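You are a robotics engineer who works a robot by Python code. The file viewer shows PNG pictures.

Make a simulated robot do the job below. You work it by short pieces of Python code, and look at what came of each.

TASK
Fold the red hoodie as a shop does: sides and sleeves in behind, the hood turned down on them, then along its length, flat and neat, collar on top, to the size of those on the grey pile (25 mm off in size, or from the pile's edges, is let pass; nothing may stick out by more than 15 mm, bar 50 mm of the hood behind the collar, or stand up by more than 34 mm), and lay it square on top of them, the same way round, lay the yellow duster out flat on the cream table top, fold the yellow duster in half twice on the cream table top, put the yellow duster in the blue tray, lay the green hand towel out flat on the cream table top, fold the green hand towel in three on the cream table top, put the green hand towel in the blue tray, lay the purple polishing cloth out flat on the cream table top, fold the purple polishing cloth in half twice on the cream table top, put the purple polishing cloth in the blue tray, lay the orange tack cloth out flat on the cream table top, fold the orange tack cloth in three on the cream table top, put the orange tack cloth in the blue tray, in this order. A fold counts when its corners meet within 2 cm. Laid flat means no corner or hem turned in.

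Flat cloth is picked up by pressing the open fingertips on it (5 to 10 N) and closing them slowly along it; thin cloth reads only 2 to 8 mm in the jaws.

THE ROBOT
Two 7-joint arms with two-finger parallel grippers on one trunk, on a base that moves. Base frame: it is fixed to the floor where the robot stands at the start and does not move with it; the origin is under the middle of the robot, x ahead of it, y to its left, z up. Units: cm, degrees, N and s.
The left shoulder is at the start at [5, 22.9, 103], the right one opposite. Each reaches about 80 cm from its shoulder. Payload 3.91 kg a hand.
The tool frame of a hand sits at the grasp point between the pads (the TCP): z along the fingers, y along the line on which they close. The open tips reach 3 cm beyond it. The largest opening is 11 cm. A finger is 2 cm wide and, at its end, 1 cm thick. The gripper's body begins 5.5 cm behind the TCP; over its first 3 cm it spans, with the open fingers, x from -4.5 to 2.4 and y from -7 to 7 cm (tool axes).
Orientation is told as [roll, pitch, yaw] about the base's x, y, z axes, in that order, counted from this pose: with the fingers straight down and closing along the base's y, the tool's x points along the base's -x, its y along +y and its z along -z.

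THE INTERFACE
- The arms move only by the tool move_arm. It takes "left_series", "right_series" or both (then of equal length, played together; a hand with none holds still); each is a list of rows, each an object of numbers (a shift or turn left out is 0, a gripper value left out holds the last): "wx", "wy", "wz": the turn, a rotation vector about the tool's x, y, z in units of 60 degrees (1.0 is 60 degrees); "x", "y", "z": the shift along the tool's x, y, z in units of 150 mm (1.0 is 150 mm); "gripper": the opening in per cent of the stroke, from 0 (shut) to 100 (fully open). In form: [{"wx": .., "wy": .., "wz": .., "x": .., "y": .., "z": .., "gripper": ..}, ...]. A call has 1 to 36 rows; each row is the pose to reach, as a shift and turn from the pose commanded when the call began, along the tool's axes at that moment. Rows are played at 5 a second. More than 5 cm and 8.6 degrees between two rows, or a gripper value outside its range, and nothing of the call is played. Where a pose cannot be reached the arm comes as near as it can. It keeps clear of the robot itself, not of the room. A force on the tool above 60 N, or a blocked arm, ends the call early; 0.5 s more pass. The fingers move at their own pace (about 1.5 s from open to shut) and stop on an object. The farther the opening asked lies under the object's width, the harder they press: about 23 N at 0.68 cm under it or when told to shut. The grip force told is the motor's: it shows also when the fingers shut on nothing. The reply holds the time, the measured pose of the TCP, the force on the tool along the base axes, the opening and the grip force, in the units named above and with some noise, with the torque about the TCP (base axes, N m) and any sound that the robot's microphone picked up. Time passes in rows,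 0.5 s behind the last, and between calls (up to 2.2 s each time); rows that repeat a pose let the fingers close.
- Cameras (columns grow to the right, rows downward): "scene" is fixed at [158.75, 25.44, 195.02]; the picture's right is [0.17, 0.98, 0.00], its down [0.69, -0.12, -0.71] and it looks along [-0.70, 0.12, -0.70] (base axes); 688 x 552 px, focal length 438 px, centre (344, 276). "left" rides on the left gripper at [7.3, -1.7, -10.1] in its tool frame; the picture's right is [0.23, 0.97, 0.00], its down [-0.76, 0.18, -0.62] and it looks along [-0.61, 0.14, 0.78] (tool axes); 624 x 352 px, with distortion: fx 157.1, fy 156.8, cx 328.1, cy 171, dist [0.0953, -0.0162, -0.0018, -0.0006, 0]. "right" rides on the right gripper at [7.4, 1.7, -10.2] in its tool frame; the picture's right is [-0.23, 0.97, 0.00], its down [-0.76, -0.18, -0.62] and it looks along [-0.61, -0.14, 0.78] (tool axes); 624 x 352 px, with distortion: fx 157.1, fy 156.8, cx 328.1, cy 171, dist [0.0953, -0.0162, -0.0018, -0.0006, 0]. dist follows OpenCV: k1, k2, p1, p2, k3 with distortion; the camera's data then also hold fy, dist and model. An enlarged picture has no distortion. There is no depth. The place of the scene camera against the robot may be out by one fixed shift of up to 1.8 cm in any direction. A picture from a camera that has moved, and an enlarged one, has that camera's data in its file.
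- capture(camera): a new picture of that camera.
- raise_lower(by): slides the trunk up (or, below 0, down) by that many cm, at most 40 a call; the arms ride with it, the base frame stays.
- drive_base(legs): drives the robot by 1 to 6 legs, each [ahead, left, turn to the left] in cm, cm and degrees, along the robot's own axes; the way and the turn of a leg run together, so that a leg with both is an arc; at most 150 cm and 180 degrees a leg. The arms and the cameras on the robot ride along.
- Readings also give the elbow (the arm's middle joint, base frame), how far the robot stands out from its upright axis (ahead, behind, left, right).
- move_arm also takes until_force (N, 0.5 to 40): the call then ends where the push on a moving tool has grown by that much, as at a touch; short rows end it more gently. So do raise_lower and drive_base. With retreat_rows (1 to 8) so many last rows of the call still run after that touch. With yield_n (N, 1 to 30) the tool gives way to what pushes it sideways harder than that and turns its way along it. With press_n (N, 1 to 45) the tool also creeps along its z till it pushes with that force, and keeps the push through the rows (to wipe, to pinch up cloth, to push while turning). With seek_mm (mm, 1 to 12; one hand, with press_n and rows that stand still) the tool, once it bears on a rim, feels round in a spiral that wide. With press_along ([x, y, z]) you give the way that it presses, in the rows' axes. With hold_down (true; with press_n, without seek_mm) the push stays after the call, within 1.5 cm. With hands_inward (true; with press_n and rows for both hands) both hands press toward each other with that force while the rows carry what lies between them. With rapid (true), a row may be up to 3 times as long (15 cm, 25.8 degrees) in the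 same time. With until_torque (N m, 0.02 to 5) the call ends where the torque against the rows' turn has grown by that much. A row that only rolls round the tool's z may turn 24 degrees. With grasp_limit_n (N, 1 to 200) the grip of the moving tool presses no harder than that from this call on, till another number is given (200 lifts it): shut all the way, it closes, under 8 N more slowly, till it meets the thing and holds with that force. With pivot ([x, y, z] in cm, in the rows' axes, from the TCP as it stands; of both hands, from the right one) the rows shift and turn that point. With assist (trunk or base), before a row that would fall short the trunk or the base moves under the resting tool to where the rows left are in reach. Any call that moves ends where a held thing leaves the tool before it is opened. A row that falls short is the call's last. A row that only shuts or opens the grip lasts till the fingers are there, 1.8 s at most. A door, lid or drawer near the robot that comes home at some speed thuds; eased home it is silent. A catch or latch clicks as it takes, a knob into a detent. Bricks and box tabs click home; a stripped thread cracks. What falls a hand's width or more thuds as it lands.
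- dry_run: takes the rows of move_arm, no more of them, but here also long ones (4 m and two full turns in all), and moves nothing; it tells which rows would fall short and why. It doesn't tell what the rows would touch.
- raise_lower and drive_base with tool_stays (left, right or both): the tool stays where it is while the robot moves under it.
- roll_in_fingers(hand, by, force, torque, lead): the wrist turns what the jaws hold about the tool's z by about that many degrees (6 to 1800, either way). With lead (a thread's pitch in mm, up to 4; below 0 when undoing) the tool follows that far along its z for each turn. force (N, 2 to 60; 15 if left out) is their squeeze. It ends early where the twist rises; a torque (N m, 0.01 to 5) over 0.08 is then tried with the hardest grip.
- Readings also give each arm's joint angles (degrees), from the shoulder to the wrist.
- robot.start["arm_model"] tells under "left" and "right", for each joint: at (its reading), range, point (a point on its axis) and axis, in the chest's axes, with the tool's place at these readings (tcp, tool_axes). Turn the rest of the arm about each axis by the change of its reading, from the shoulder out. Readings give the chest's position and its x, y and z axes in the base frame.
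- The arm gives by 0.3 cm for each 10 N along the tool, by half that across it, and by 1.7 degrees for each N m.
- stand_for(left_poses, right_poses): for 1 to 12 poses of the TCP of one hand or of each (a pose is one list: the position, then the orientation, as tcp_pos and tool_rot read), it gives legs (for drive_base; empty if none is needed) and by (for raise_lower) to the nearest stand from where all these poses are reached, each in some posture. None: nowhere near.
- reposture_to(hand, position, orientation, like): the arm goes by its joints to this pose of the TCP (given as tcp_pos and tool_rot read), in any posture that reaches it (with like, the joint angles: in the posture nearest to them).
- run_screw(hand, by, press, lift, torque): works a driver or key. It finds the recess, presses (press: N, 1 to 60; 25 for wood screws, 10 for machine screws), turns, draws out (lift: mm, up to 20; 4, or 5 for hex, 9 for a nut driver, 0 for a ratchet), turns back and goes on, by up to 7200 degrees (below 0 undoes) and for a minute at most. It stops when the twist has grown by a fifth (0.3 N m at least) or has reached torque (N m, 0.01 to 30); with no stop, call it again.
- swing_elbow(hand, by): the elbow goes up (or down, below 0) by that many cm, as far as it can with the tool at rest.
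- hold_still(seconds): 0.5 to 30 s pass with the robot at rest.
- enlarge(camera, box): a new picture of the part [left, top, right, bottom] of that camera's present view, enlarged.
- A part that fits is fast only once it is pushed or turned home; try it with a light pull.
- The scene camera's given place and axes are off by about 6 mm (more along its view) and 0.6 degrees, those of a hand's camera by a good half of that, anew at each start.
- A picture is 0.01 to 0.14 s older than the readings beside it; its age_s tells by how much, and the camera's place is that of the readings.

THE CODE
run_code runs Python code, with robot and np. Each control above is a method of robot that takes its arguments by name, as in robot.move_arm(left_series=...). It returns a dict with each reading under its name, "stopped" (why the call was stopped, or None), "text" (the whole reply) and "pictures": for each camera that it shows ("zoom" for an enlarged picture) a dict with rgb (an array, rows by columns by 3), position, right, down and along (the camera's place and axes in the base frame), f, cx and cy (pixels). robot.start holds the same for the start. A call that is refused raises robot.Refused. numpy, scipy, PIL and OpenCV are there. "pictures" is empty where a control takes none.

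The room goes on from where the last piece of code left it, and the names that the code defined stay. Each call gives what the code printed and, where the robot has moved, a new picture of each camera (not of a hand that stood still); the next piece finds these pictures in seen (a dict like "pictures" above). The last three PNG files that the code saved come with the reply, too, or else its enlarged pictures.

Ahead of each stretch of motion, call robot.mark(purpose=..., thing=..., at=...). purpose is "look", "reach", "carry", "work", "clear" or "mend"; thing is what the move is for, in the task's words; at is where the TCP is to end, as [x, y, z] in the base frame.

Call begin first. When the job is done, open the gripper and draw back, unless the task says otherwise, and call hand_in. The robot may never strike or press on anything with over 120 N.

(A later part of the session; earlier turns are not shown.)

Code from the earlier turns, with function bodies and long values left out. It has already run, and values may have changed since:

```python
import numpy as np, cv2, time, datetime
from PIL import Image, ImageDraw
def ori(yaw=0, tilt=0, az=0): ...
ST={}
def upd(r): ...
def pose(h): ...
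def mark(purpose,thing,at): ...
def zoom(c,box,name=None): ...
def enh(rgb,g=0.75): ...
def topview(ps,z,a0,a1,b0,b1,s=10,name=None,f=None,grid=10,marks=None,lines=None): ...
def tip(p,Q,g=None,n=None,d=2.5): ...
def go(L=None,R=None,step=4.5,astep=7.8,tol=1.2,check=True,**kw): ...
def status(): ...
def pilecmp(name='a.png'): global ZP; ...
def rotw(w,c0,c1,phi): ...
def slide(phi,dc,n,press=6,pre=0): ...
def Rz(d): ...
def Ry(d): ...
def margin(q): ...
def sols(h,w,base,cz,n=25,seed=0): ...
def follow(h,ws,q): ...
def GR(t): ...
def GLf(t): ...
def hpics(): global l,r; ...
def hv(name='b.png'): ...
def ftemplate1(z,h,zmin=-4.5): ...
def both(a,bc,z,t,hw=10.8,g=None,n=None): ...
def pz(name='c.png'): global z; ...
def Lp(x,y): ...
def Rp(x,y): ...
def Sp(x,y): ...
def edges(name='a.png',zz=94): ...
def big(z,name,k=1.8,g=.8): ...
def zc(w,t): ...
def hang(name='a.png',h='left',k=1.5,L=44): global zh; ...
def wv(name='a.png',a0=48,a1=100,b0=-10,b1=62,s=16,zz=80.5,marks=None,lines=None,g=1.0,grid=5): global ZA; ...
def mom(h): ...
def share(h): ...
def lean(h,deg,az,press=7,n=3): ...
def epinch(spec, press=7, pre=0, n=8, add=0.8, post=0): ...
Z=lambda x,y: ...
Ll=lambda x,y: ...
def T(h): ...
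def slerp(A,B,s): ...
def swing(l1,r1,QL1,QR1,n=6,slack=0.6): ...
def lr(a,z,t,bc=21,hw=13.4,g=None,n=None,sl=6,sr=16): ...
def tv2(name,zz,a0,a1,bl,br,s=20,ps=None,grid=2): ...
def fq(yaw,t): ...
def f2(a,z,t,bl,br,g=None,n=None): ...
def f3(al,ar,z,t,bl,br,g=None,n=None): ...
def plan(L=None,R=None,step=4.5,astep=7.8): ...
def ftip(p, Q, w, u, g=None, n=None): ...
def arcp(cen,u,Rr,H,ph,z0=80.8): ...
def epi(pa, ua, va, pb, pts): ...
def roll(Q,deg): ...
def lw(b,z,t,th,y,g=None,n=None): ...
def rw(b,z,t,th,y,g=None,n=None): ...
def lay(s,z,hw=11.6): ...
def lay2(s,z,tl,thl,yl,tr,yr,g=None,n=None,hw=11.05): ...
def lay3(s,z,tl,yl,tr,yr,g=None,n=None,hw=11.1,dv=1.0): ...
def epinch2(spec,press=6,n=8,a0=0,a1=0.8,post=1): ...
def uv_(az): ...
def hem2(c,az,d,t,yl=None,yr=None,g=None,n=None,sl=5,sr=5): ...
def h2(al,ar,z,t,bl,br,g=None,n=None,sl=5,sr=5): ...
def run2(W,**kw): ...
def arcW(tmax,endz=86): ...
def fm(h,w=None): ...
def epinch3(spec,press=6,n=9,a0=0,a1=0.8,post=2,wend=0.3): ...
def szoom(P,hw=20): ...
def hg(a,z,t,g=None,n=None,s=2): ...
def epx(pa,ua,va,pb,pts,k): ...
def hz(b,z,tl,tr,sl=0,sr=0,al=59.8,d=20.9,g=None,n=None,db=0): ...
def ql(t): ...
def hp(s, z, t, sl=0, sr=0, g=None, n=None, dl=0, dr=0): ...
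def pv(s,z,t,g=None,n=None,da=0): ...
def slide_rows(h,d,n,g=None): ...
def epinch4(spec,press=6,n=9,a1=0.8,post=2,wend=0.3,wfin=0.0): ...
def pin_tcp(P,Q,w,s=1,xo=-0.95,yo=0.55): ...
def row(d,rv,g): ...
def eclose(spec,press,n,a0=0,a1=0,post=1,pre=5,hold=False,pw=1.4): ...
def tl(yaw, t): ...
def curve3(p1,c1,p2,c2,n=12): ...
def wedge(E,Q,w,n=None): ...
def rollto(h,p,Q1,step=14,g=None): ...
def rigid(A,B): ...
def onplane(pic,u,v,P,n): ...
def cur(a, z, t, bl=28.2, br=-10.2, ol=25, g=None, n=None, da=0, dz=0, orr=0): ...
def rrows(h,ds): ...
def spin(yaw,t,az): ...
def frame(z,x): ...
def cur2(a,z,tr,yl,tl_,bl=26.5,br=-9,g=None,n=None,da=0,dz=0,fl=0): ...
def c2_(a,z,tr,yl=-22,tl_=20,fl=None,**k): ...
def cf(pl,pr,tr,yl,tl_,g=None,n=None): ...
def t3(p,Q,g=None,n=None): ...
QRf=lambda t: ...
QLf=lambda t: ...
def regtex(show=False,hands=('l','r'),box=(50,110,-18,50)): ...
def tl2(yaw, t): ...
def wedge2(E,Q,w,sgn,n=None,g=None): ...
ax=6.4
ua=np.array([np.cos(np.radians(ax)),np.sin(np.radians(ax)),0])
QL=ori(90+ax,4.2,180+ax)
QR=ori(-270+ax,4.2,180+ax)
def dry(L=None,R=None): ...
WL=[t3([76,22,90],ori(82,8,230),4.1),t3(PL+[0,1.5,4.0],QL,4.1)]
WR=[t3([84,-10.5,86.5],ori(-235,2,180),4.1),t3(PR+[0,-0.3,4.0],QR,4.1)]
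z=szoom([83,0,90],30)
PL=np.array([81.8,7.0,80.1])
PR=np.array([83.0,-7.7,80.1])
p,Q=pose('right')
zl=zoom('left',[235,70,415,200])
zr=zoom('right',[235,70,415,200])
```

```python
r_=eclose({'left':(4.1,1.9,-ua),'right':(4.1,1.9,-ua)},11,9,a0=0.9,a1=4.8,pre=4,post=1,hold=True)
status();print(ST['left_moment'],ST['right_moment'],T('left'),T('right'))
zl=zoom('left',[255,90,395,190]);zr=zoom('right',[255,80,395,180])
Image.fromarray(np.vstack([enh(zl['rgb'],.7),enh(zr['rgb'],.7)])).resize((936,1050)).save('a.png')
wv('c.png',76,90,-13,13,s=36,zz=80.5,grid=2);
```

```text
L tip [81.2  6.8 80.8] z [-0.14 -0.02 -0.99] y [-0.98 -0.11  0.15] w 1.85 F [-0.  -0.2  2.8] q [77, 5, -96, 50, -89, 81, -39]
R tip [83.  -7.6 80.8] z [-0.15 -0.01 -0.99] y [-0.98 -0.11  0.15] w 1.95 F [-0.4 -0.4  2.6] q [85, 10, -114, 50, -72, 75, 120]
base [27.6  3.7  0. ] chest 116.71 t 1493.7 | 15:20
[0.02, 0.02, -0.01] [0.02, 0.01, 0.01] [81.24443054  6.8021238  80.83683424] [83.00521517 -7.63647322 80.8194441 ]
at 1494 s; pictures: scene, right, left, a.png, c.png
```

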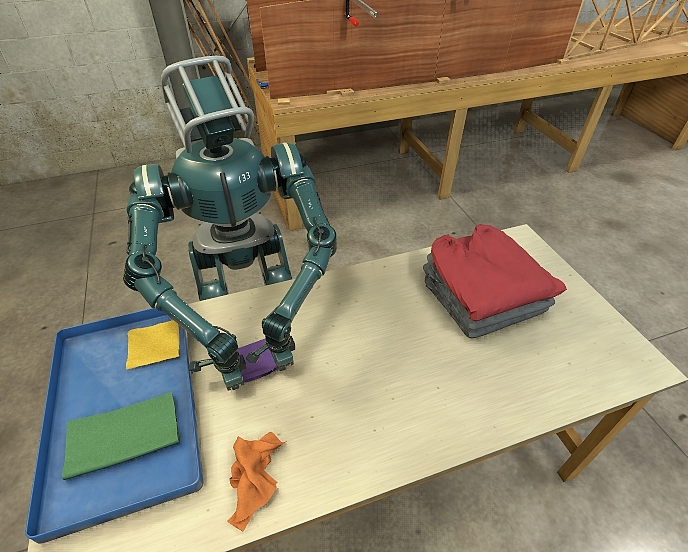

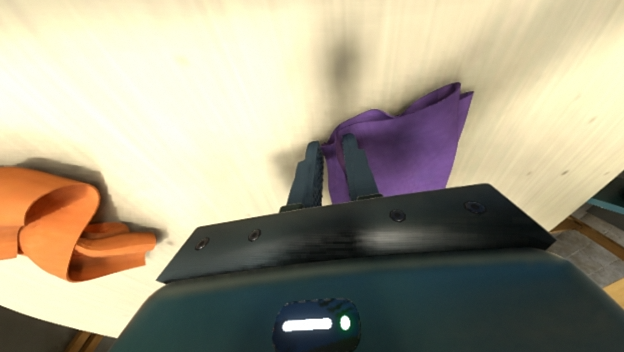

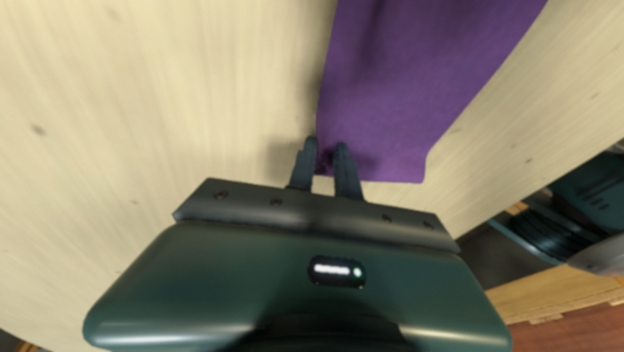

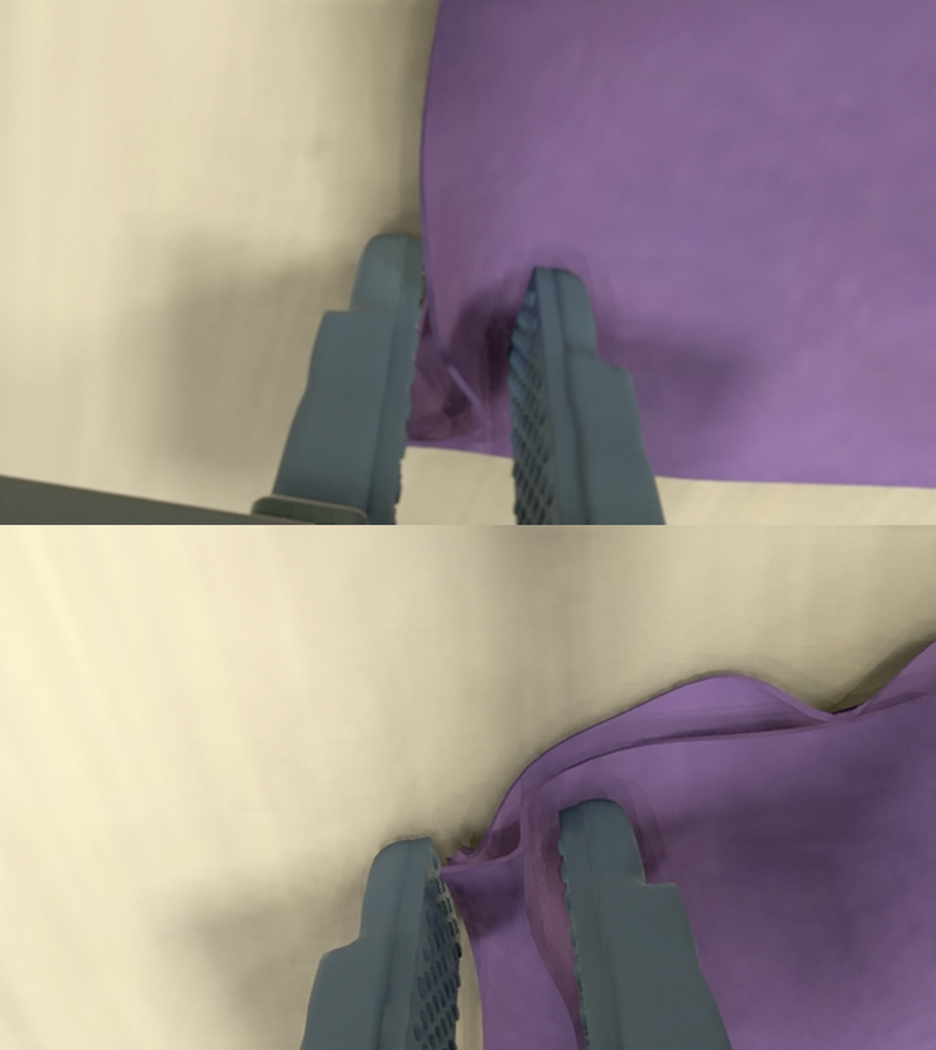

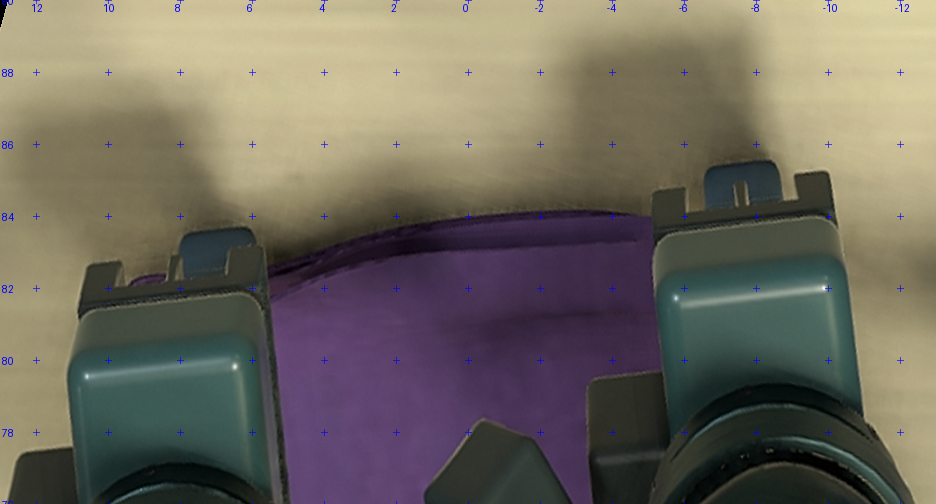

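```python
pl,Ql=pose('left');pr,Qr=pose('right')
go(L=[(pl-0.2*ua+[0,0,-0.12],Ql,1.4,1),(pl-0.4*ua+[0,0,-0.12],Ql,0.9,1),(pl-0.45*ua+[0,0,-0.1],Ql,0,4)],
   R=[(pr-0.1*ua+[0,0,-0.12],Qr,1.6,1),(pr-0.2*ua+[0,0,-0.12],Qr,1.2,1),(pr-0.2*ua+[0,0,-0.1],Qr,0,4)])
status()
zl=zoom('left',[275,100,375,180]);zr=zoom('right',[285,95,385,175])
Image.fromarray(np.vstack([enh(zl['rgb'],.7),enh(zr['rgb'],.7)])).resize((936,1050)).save('a.png')
wv('c.png',76,90,-13,13,s=36,zz=80.5,grid=2);
```

```text
STOPPED: stopped in row 2 (right hand): the held thing left the tool; the commanded pose is now the measured one
L tip [81.2  6.7 81.2] z [-0.14 -0.03 -0.99] y [-0.98 -0.11  0.14] w 0.91 F [-0.7  0.9  4.1] q [77, 6, -96, 51, -89, 81, -38]
R tip [82.7 -7.6 80.9] z [-0.15 -0.01 -0.99] y [-0.98 -0.11  0.15] w 1.2 F [0.9 0.5 0.7] q [85, 10, -114, 51, -72, 75, 121]
base [27.6  3.7  0. ] chest 116.72 t 1494.9 | 15:21
Traceback (most recent call last):
  File "code602", line 2, in <module>
    go(L=[(pl-0.2*ua+[0,0,-0.12],Ql,1.4,1),(pl-0.4*ua+[0,0,-0.12],Ql,0.9,1),(pl-0.45*ua+[0,0,-0.1],Ql,0,4)],
    ~~^^^^^^^^^^^^^^^^^^^^^^^^^^^^^^^^^^^^^^^^^^^^^^^^^^^^^^^^^^^^^^^^^^^^^^^^^^^^^^^^^^^^^^^^^^^^^^^^^^^^^^
  File "code63", line 13, in go
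    if r['stopped'] and 'until_force' not in kw: status(); raise Stop(r['stopped'])
                                                           ^^^^^^^^^^^^^^^^^^^^^^^^
Stop: stopped in row 2 (right hand): the held thing left the tool; the commanded pose is now the measured one
at 1495 s; pictures: scene, right, left
```

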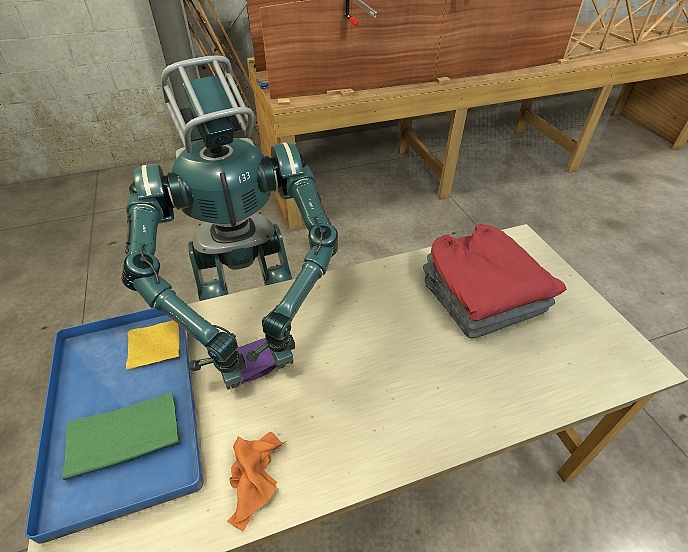

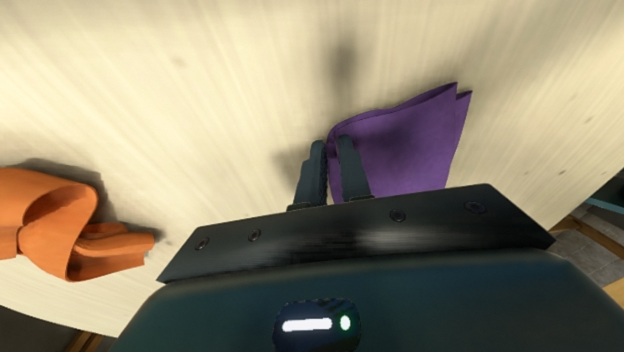

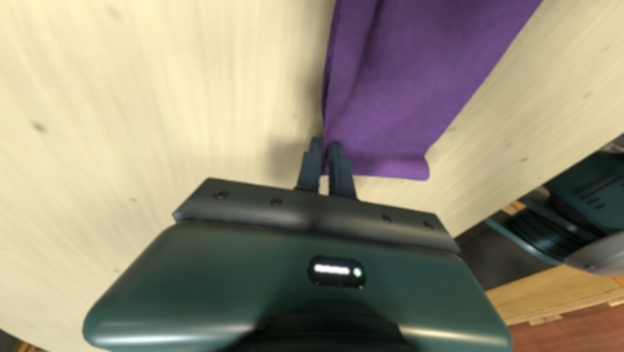

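```python
zl=zoom('left',[275,100,375,180]);zr=zoom('right',[285,95,385,175])
Image.fromarray(np.vstack([enh(zl['rgb'],.6),enh(zr['rgb'],.6)])).resize((936,1050)).save('a.png')
wv('c.png',66,90,-13,13,s=36,zz=80.5,grid=2);
print(ST['left_finger_force'],ST['right_finger_force'])
```

```text
6.6 0.5
at 1495 s; pictures: a.png, c.png
```

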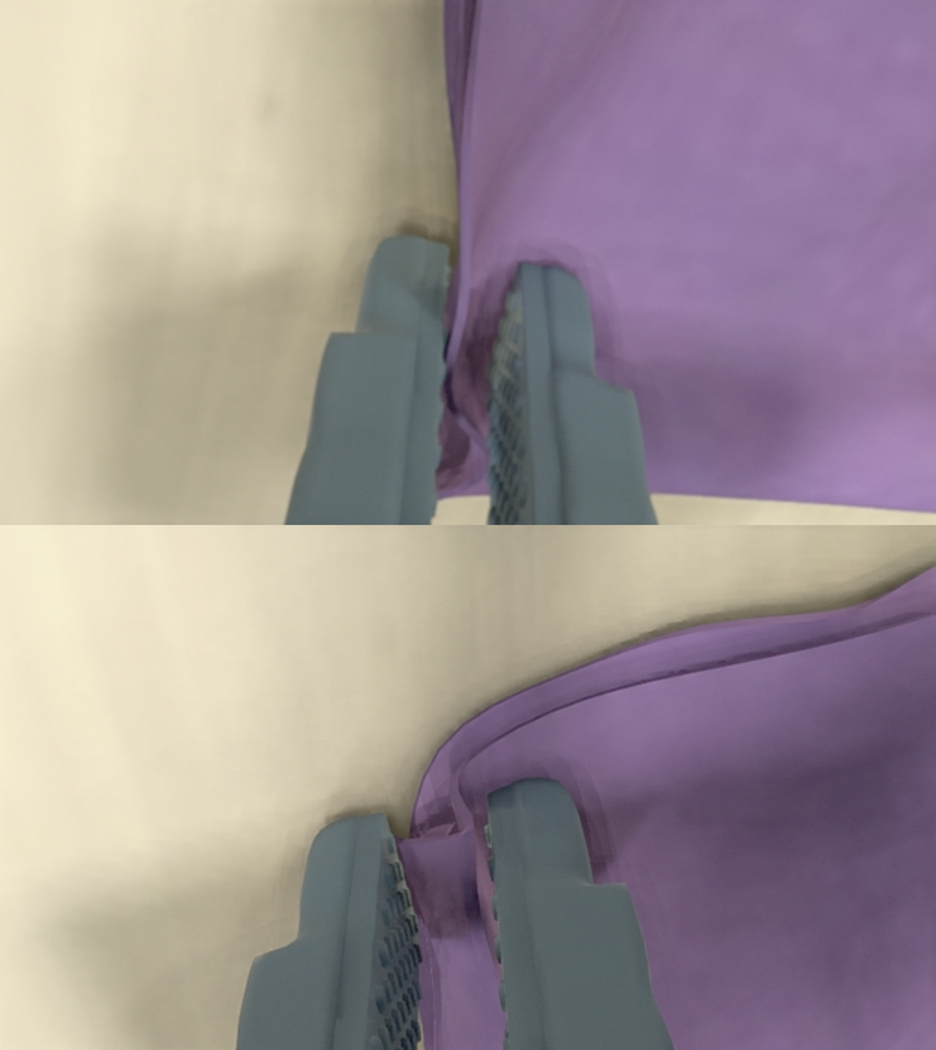

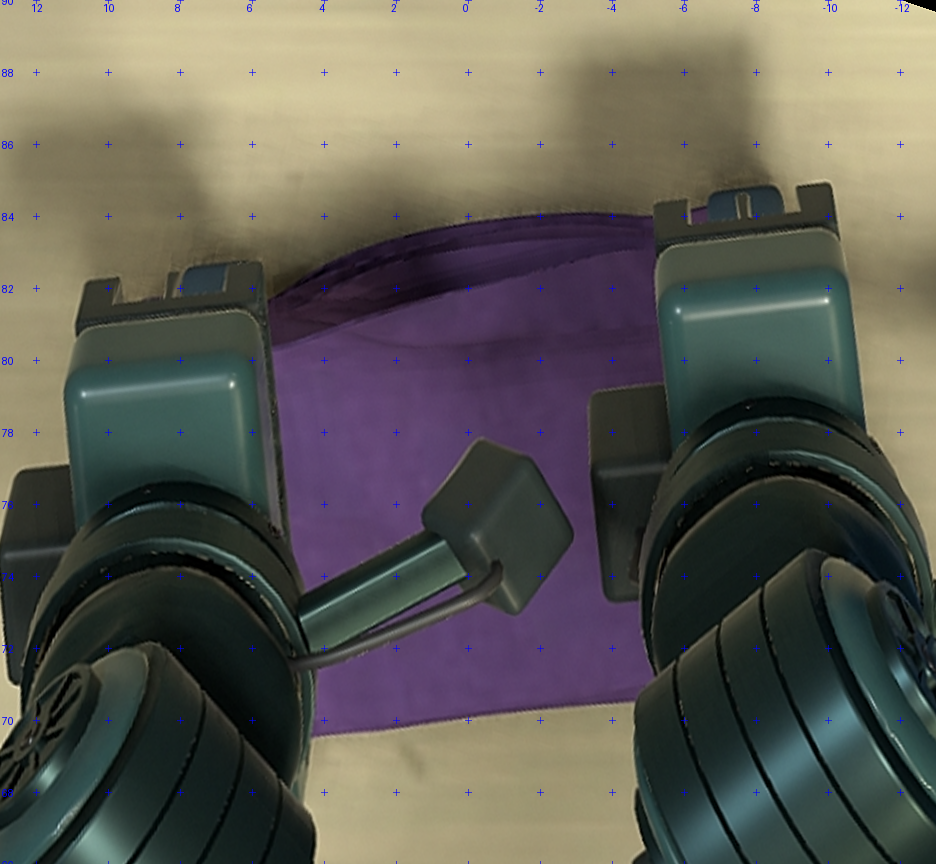

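```python
r_=upd(robot.move_arm(left_series=[{'gripper':0}]*2,right_series=[{'gripper':0}]*2))
status()
zl=zoom('left',[275,100,375,180]);zr=zoom('right',[285,95,385,175])
Image.fromarray(np.vstack([enh(zl['rgb'],.6),enh(zr['rgb'],.6)])).resize((936,1050)).save('a.png')
print(ST['left_finger_force'],ST['right_finger_force'])
```

```text
L tip [81.1  6.7 81.3] z [-0.15 -0.03 -0.99] y [-0.98 -0.12  0.15] w 0.64 F [-1.2  0.7  8.1] q [77, 6, -95, 51, -89, 82, -38]
R tip [82.7 -7.6 80.9] z [-0.15 -0.01 -0.99] y [-0.98 -0.11  0.15] w 0.45 F [-0.2  0.3  0.8] q [85, 10, -114, 51, -72, 75, 121]
base [27.6  3.7  0. ] chest 116.74 t 1496.1 | 15:21
17.5 23.0
at 1496 s; pictures: scene, right, a.png
```

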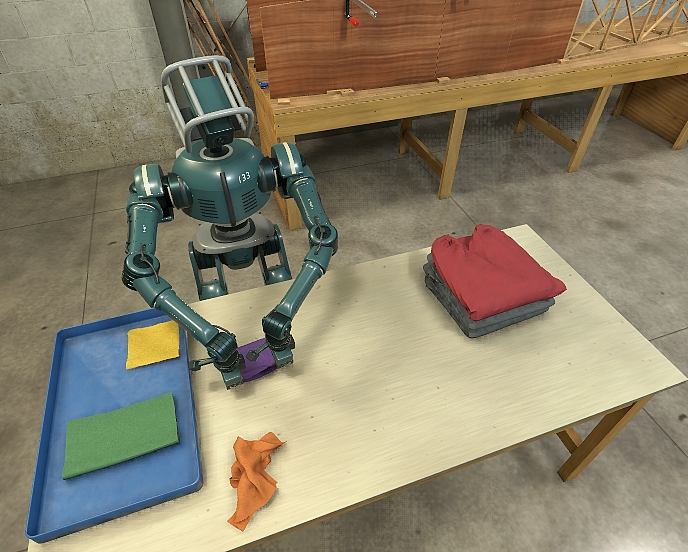

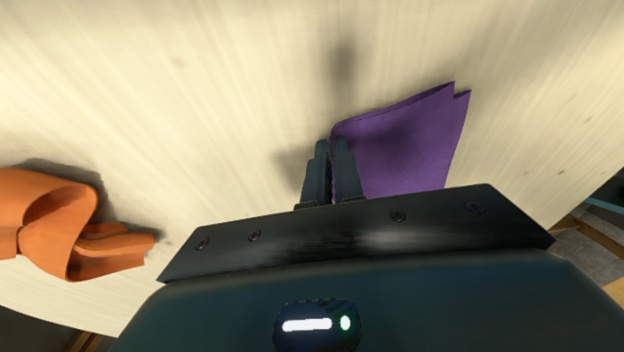

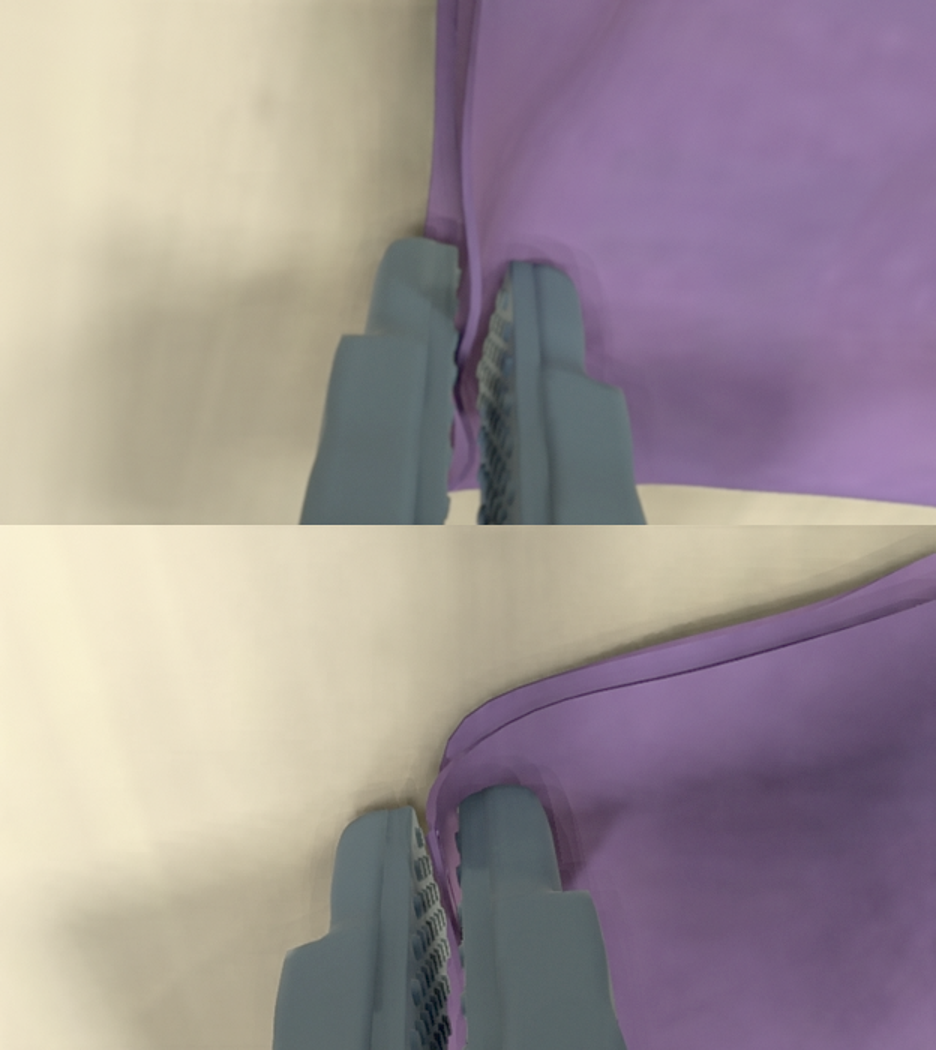

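```python
mark('carry','purple polishing cloth',[65,-54,84])
TL=T('left');TR=T('right');print(TL,TR)
Qa=ori(90+ax,9,180+ax);Qb=ori(90+ax,14,180+ax)
go(L=[tip(TL+[0,0,1.5],Qa,None,1),tip(TL+[-0.8,0,5],Qb,None,3)],R=[tip(TR+[0,0,1.9],Qa,None,1),tip(TR+[-0.8,0,5.4],Qb,None,3)])
status()
zl=zoom('left',[255,70,395,190]);zr=zoom('right',[265,75,405,185])
Image.fromarray(np.vstack([enh(zl['rgb'],.6),enh(zr['rgb'],.6)])).resize((936,1050)).save('a.png')
z=szoom([80,0,84],26); big(z,'c.png',1.5,.6)
z=szoom([80,7,84],11); big(z,'b.png',1.3,.6)
```

```text
[81.0991705   6.70325117 81.33759591] [82.73708192 -7.58784207 80.89948925]
L tip [80.3  6.7 86.1] z [-0.24 -0.03 -0.97] y [-0.96 -0.11  0.24] w 0.35 F [ 0.1 -0.6  0.1] q [81, 6, -93, 51, -84, 90, -39]
R tip [81.9 -7.6 86.3] z [-0.24 -0.03 -0.97] y [-0.96 -0.11  0.24] w 0.44 F [ 0.3  0.9 -0.6] q [90, 10, -112, 51, -69, 84, 121]
base [27.6  3.7  0. ] chest 116.73 t 1497.3 | 15:22
at 1498 s; pictures: scene, right, left, a.png, c.png, b.png
```

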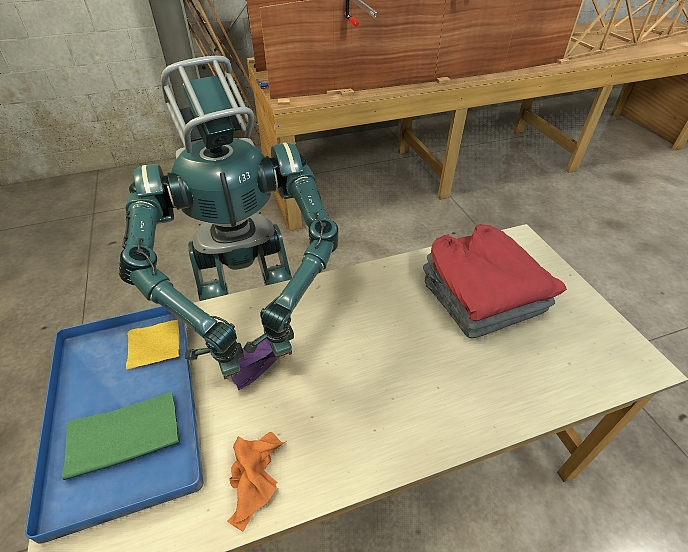

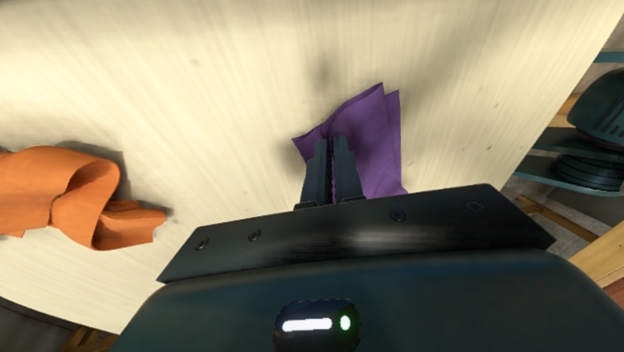

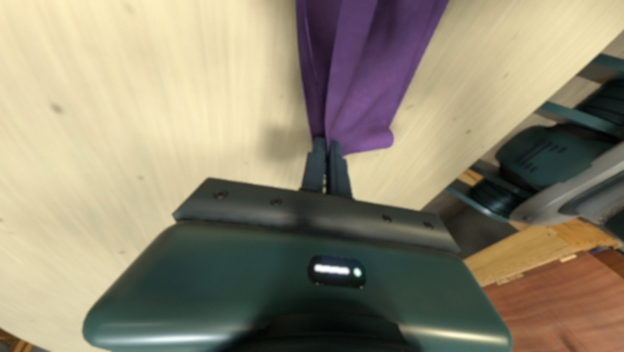

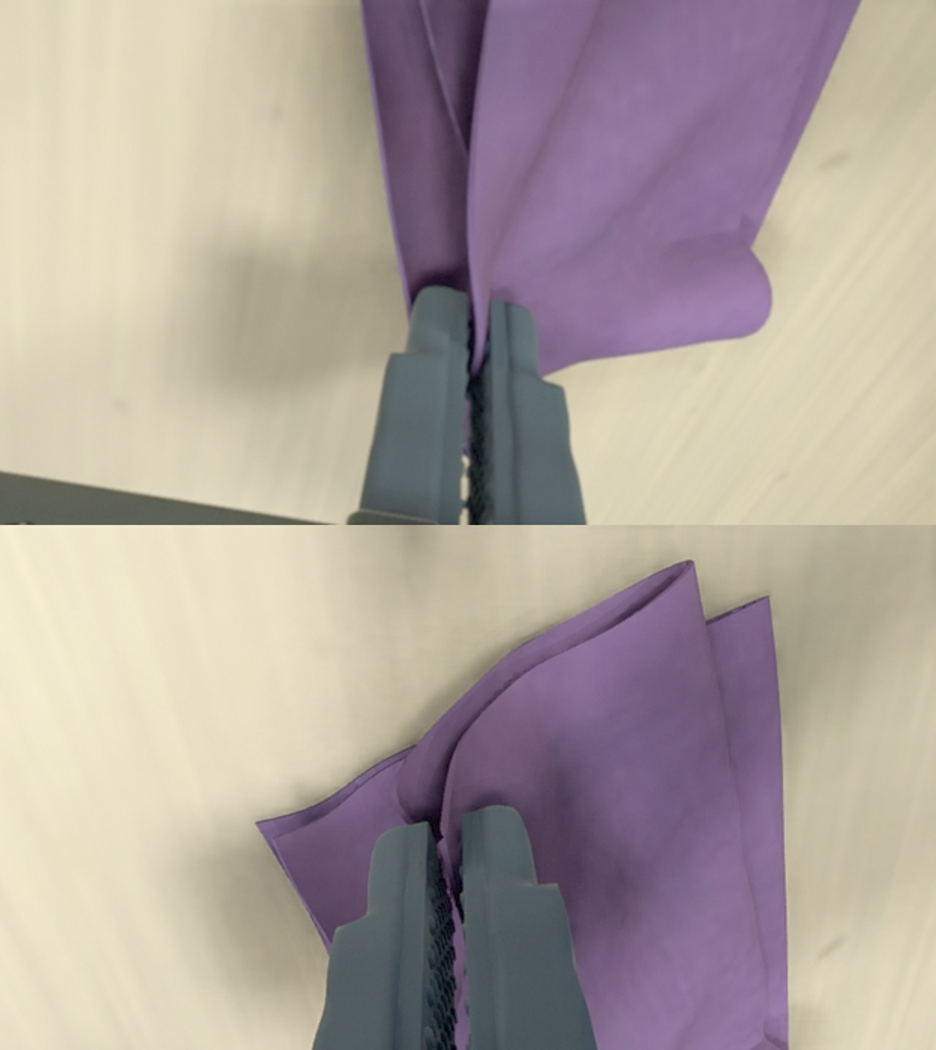

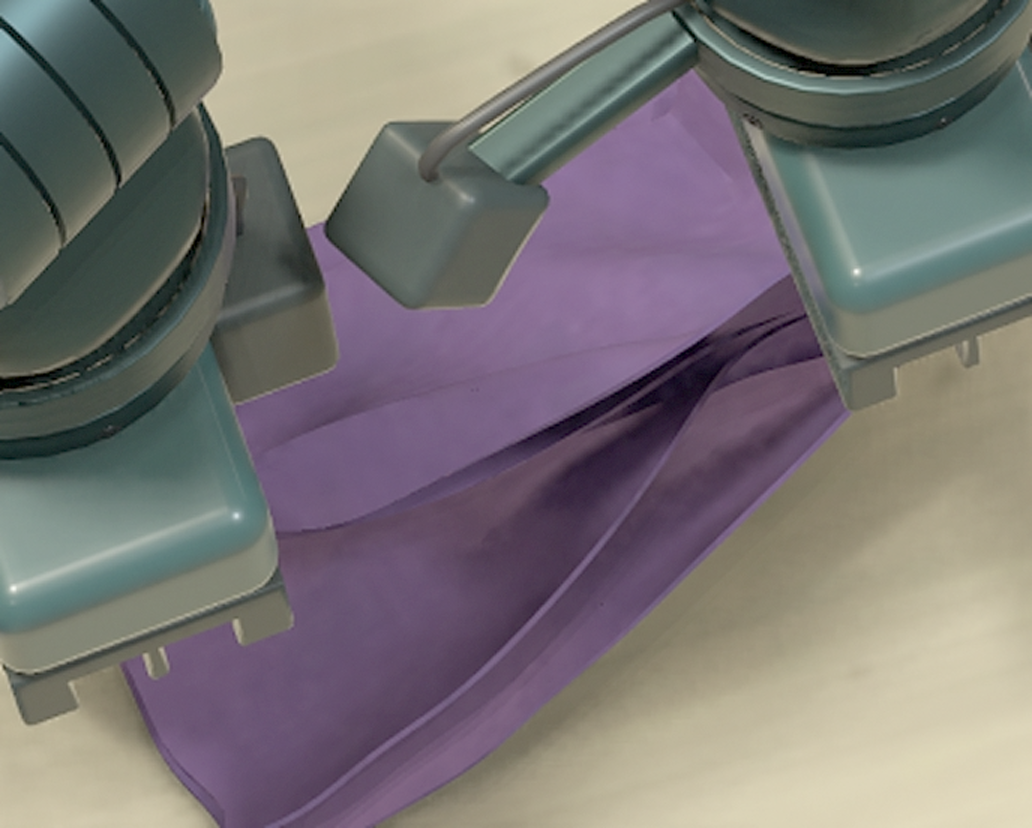

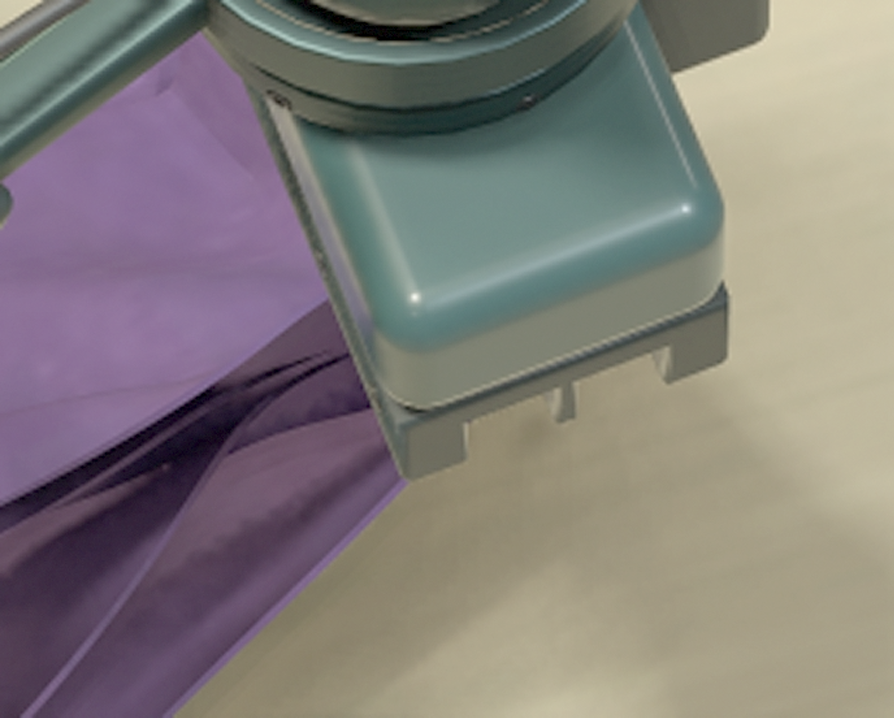

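```python
wv('a.png',62,92,-18,16,s=28,zz=80.4,grid=2)
zr=zoom('right',[265,65,425,195])
topview([zr],80.5,66,88,-14,2,s=40,name='b.png',grid=1)
z=szoom([83,-7,81],11); big(z,'c.png',1.3,.6)
```

```text
at 1498 s; pictures: a.png, b.png, c.png
```

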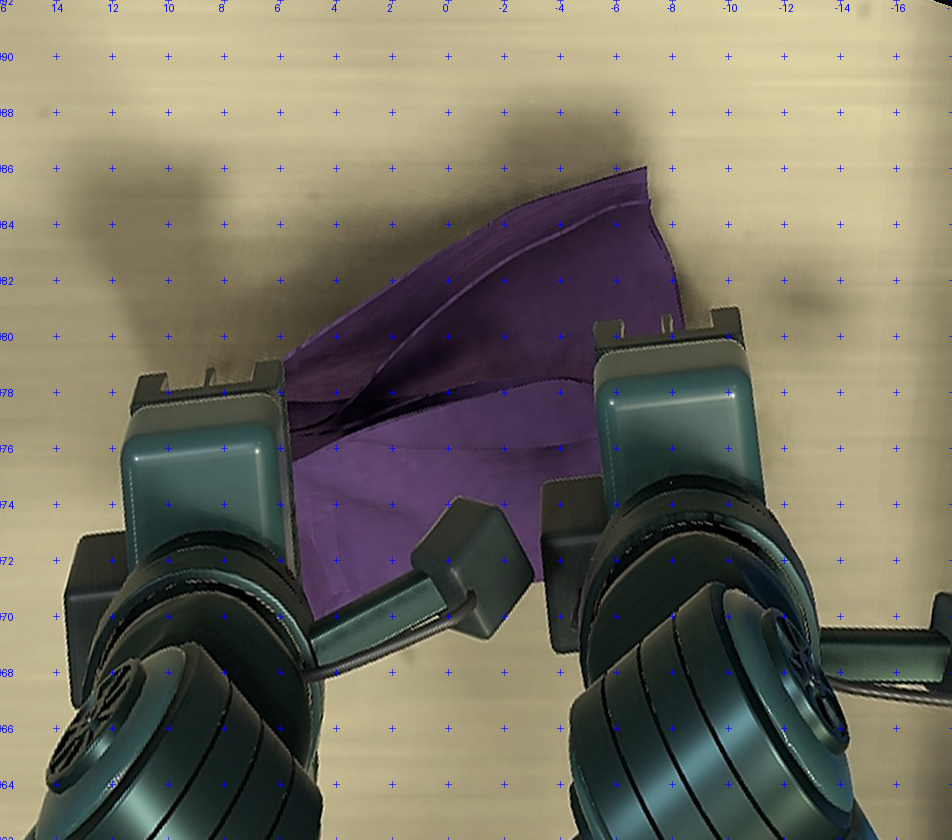

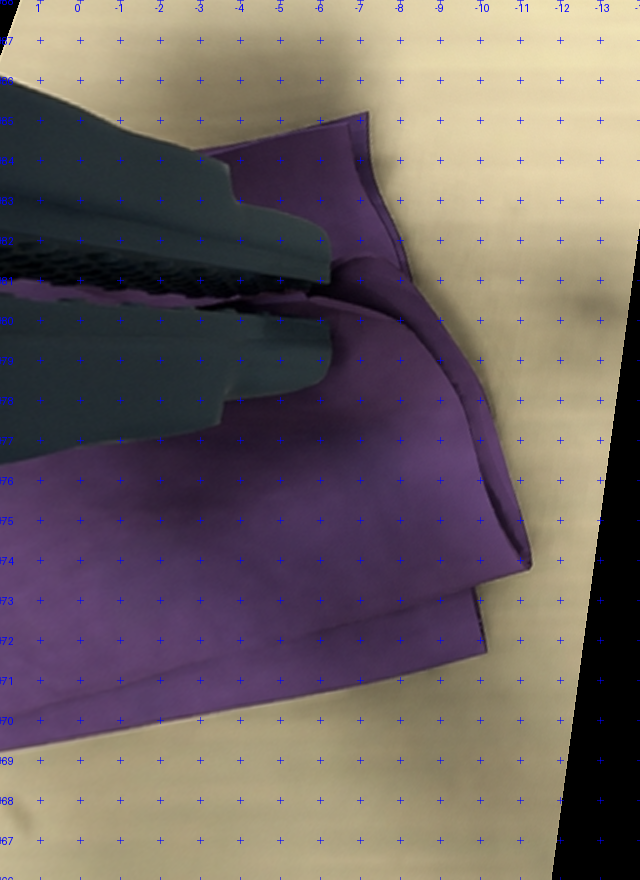

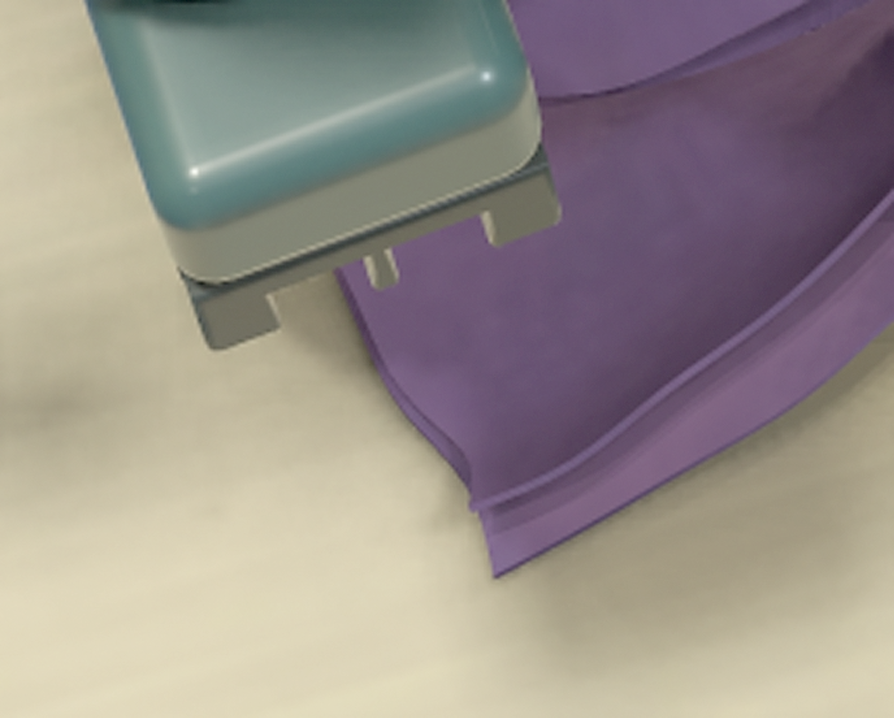

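```python
mark('mend','purple polishing cloth',[82.5,-6.1,84])
Qa=ori(90+ax+2,9,180+ax)
go(L=[tip([80.4,7.6,84],Qb,None,2),tip([80.5,8.2,81.9],Qa,None,3)],R=[tip([82.4,-6.7,84],Qb,None,2),tip([82.7,-6.1,81.8],Qa,None,3)])
status()
wv('a.png',62,92,-18,16,s=28,zz=80.6,grid=2)
zr=zoom('right',[265,65,475,195]);zl=zoom('left',[255,60,455,200])
tv2('b.png',80.7,66,88,(0,13),(-13,0),s=40,ps=(zl,zr),grid=1)
Image.fromarray(np.vstack([enh(zl['rgb'],.6),enh(zr['rgb'],.6)])).resize((936,1050)).save('c.png')
```

```text
L tip [80.3  8.1 82. ] z [-0.15 -0.02 -0.99] y [-0.98 -0.14  0.15] w 0.35 F [ 1.7 -2.2  3.1] q [78, 9, -96, 56, -89, 82, -35]
R tip [82.6 -6.2 81.7] z [-0.16 -0.02 -0.99] y [-0.98 -0.14  0.16] w 0.44 F [-0.4  1.3  1.1] q [85, 8, -113, 50, -72, 76, 120]
base [27.6  3.7  0. ] chest 116.74 t 1498.9 | 15:23
at 1499 s; pictures: scene, right, left, a.png, b.png, c.png
```

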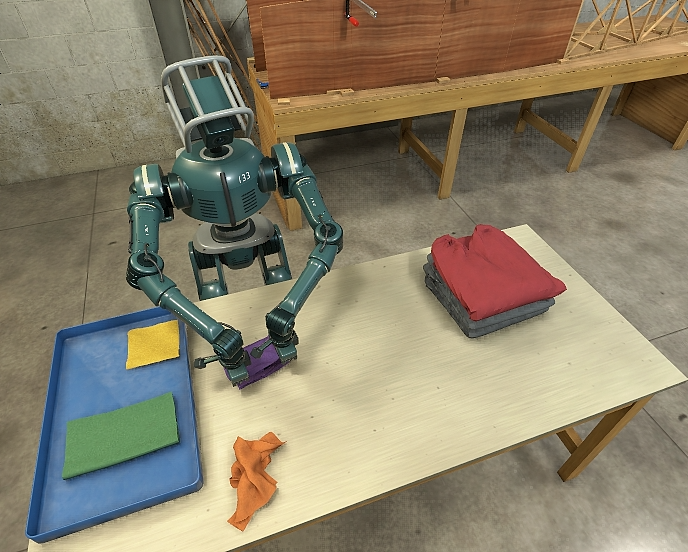

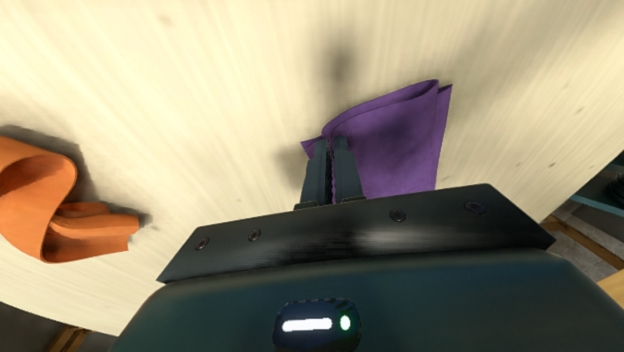

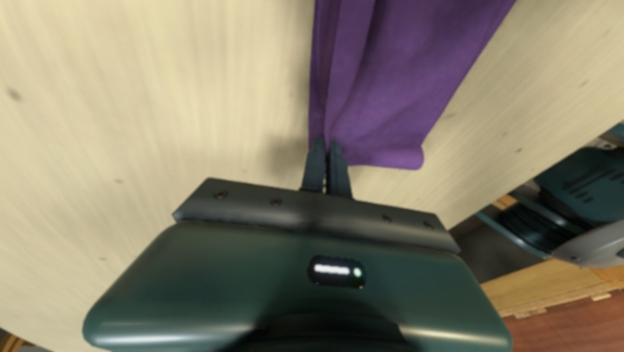

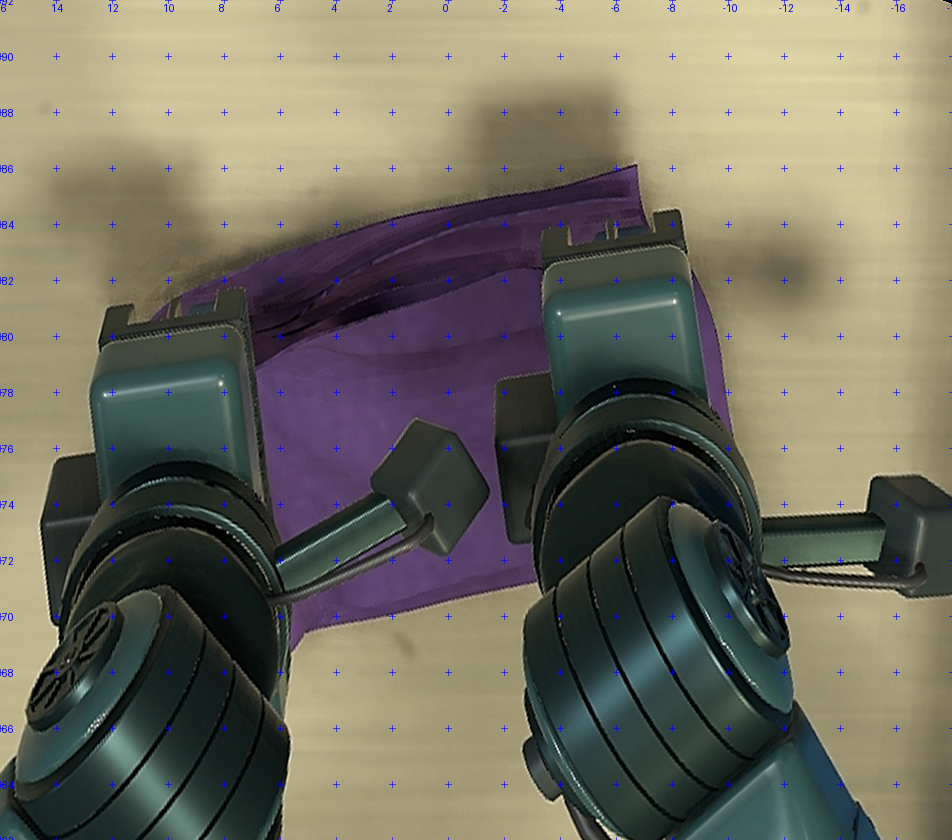

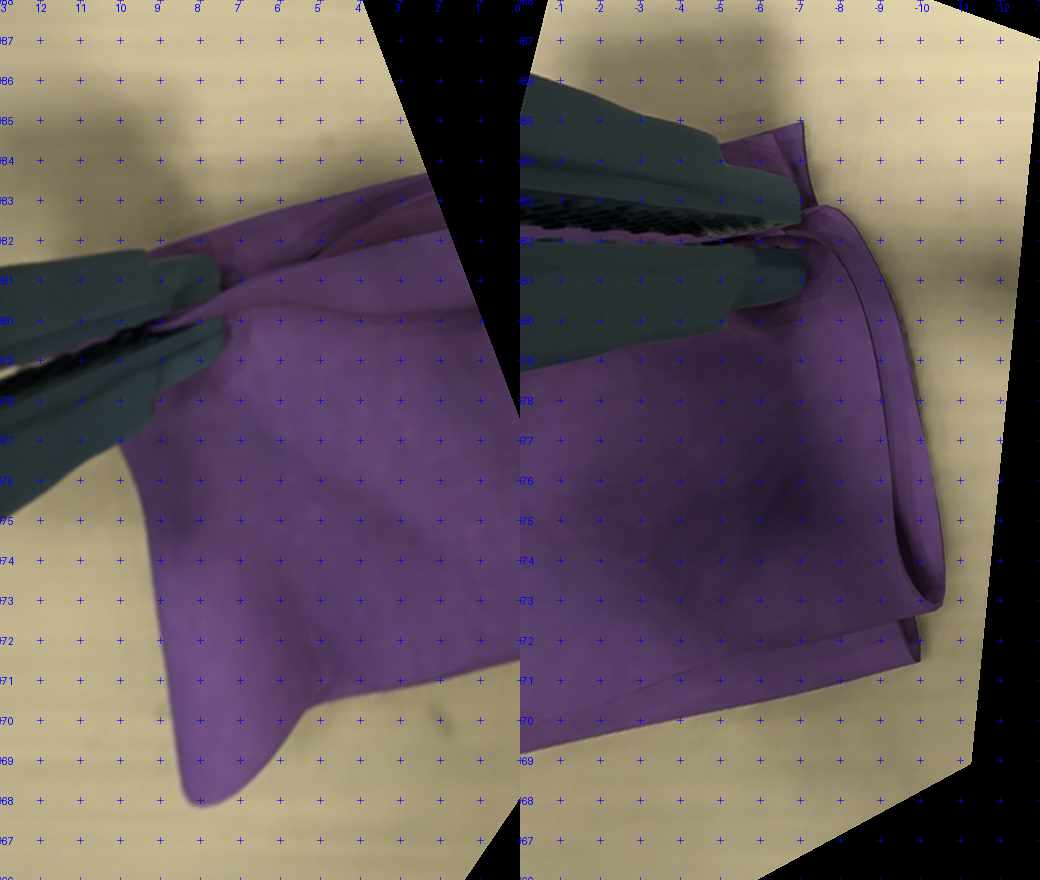

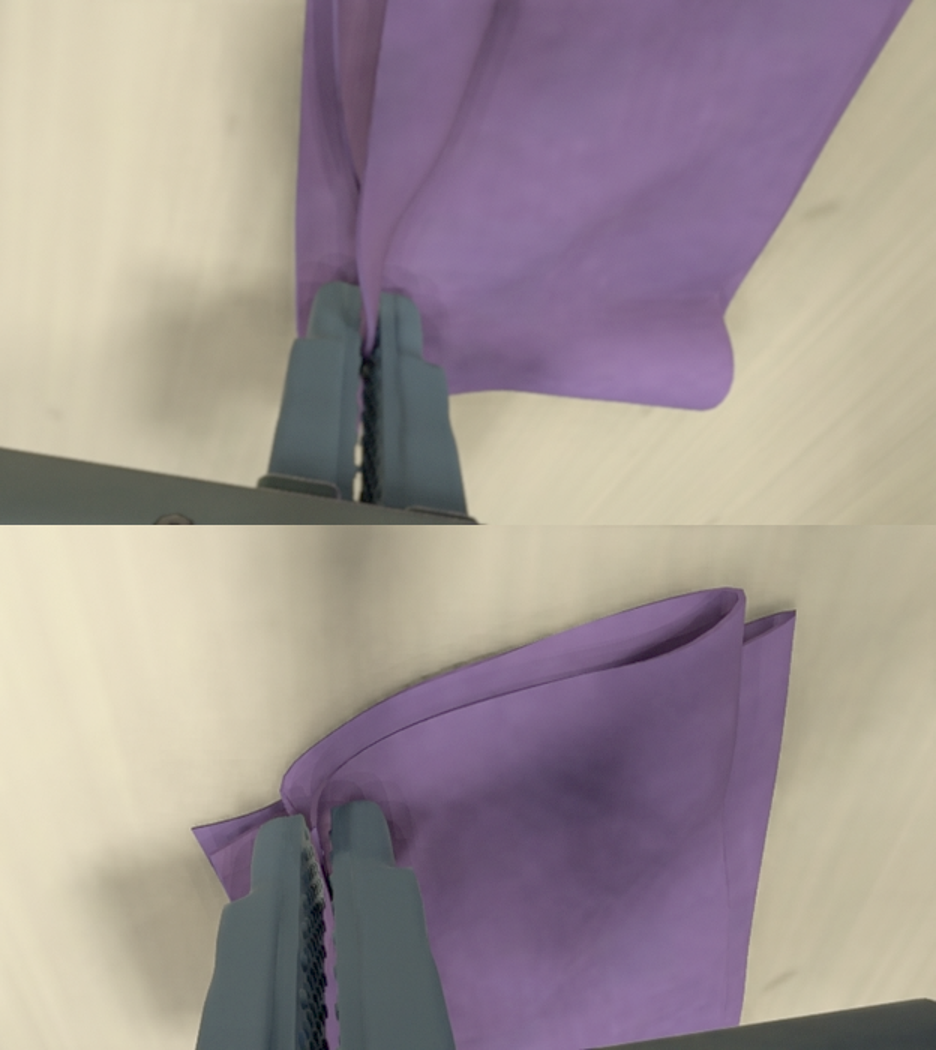

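```python
def ftip(h,sgn):
    p,Q=pose(h);return p+3*Q[:,2]+sgn*Q[:,1]*max(ST[h+'_width'],0.35)/2
EL=ftip('left',1);ER=ftip('right',1)+np.array([-0.45,0,-0.2]);print(EL,ER)
def Qy(t,yaw=99): return ori(yaw,abs(t),yaw+90 if t>=0 else yaw-90)
WL=[wedge2(EL,Qy(9),0.35,-1,1,0)];WR=[wedge2(ER,Qy(9),0.44,-1,1,0)]
for w,t in((1.1,5),(2.0,1),(3.0,-3),(3.9,-6),(4.1,-6)):
    WL.append(wedge2(EL,Qy(t),w,-1,1));WR.append(wedge2(ER,Qy(t),w,-1,1))
WL.append(wedge2(EL+[0,0,1.5],Qy(-6),4.1,-1,2));WR.append(wedge2(ER+[0,0,1.5],Qy(-6),4.1,-1,2))
mark('clear','purple polishing cloth',[76,-8,90])
WL.append(t3([76,8,87],Qy(-4,100),4.1,3));WR.append(t3([78,-8,87],Qy(-4,100),4.1,3))
go(L=WL,R=WR)
status()
wv('a.png',62,92,-18,16,s=28,zz=80.8,grid=2)
hpics()
zr=zoom('right',[225,55,445,205]);zl=zoom('left',[215,20,455,200])
tv2('b.png',80.7,66,88,(0,13),(-13,0),s=40,ps=(zl,zr),grid=1)
Image.fromarray(np.vstack([enh(zl['rgb'],.6),enh(zr['rgb'],.6)])).resize((936,1050)).save('c.png')
```

```text
[80.08493099  8.05176053 81.50212765] [81.86984846 -6.24220709 81.06383638]
L tip [76.2  8.1 87.3] z [ 0.07  0.02 -1.  ] y [-0.98 -0.17 -0.07] w 4.12 F [-0.2 -0.3  0.2] q [85, 20, -98, 88, -98, 80, -10]
R tip [78.1 -8.1 87.5] z [ 0.08  0.01 -1.  ] y [-0.98 -0.17 -0.08] w 4.13 F [-0.4 -0.5 -1.3] q [100, 25, -118, 90, -84, 64, 142]
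base [27.6  3.7  0. ] chest 116.56 t 1501.6 | 15:24
at 1502 s; pictures: scene, right, left, a.png, b.png, c.png
```

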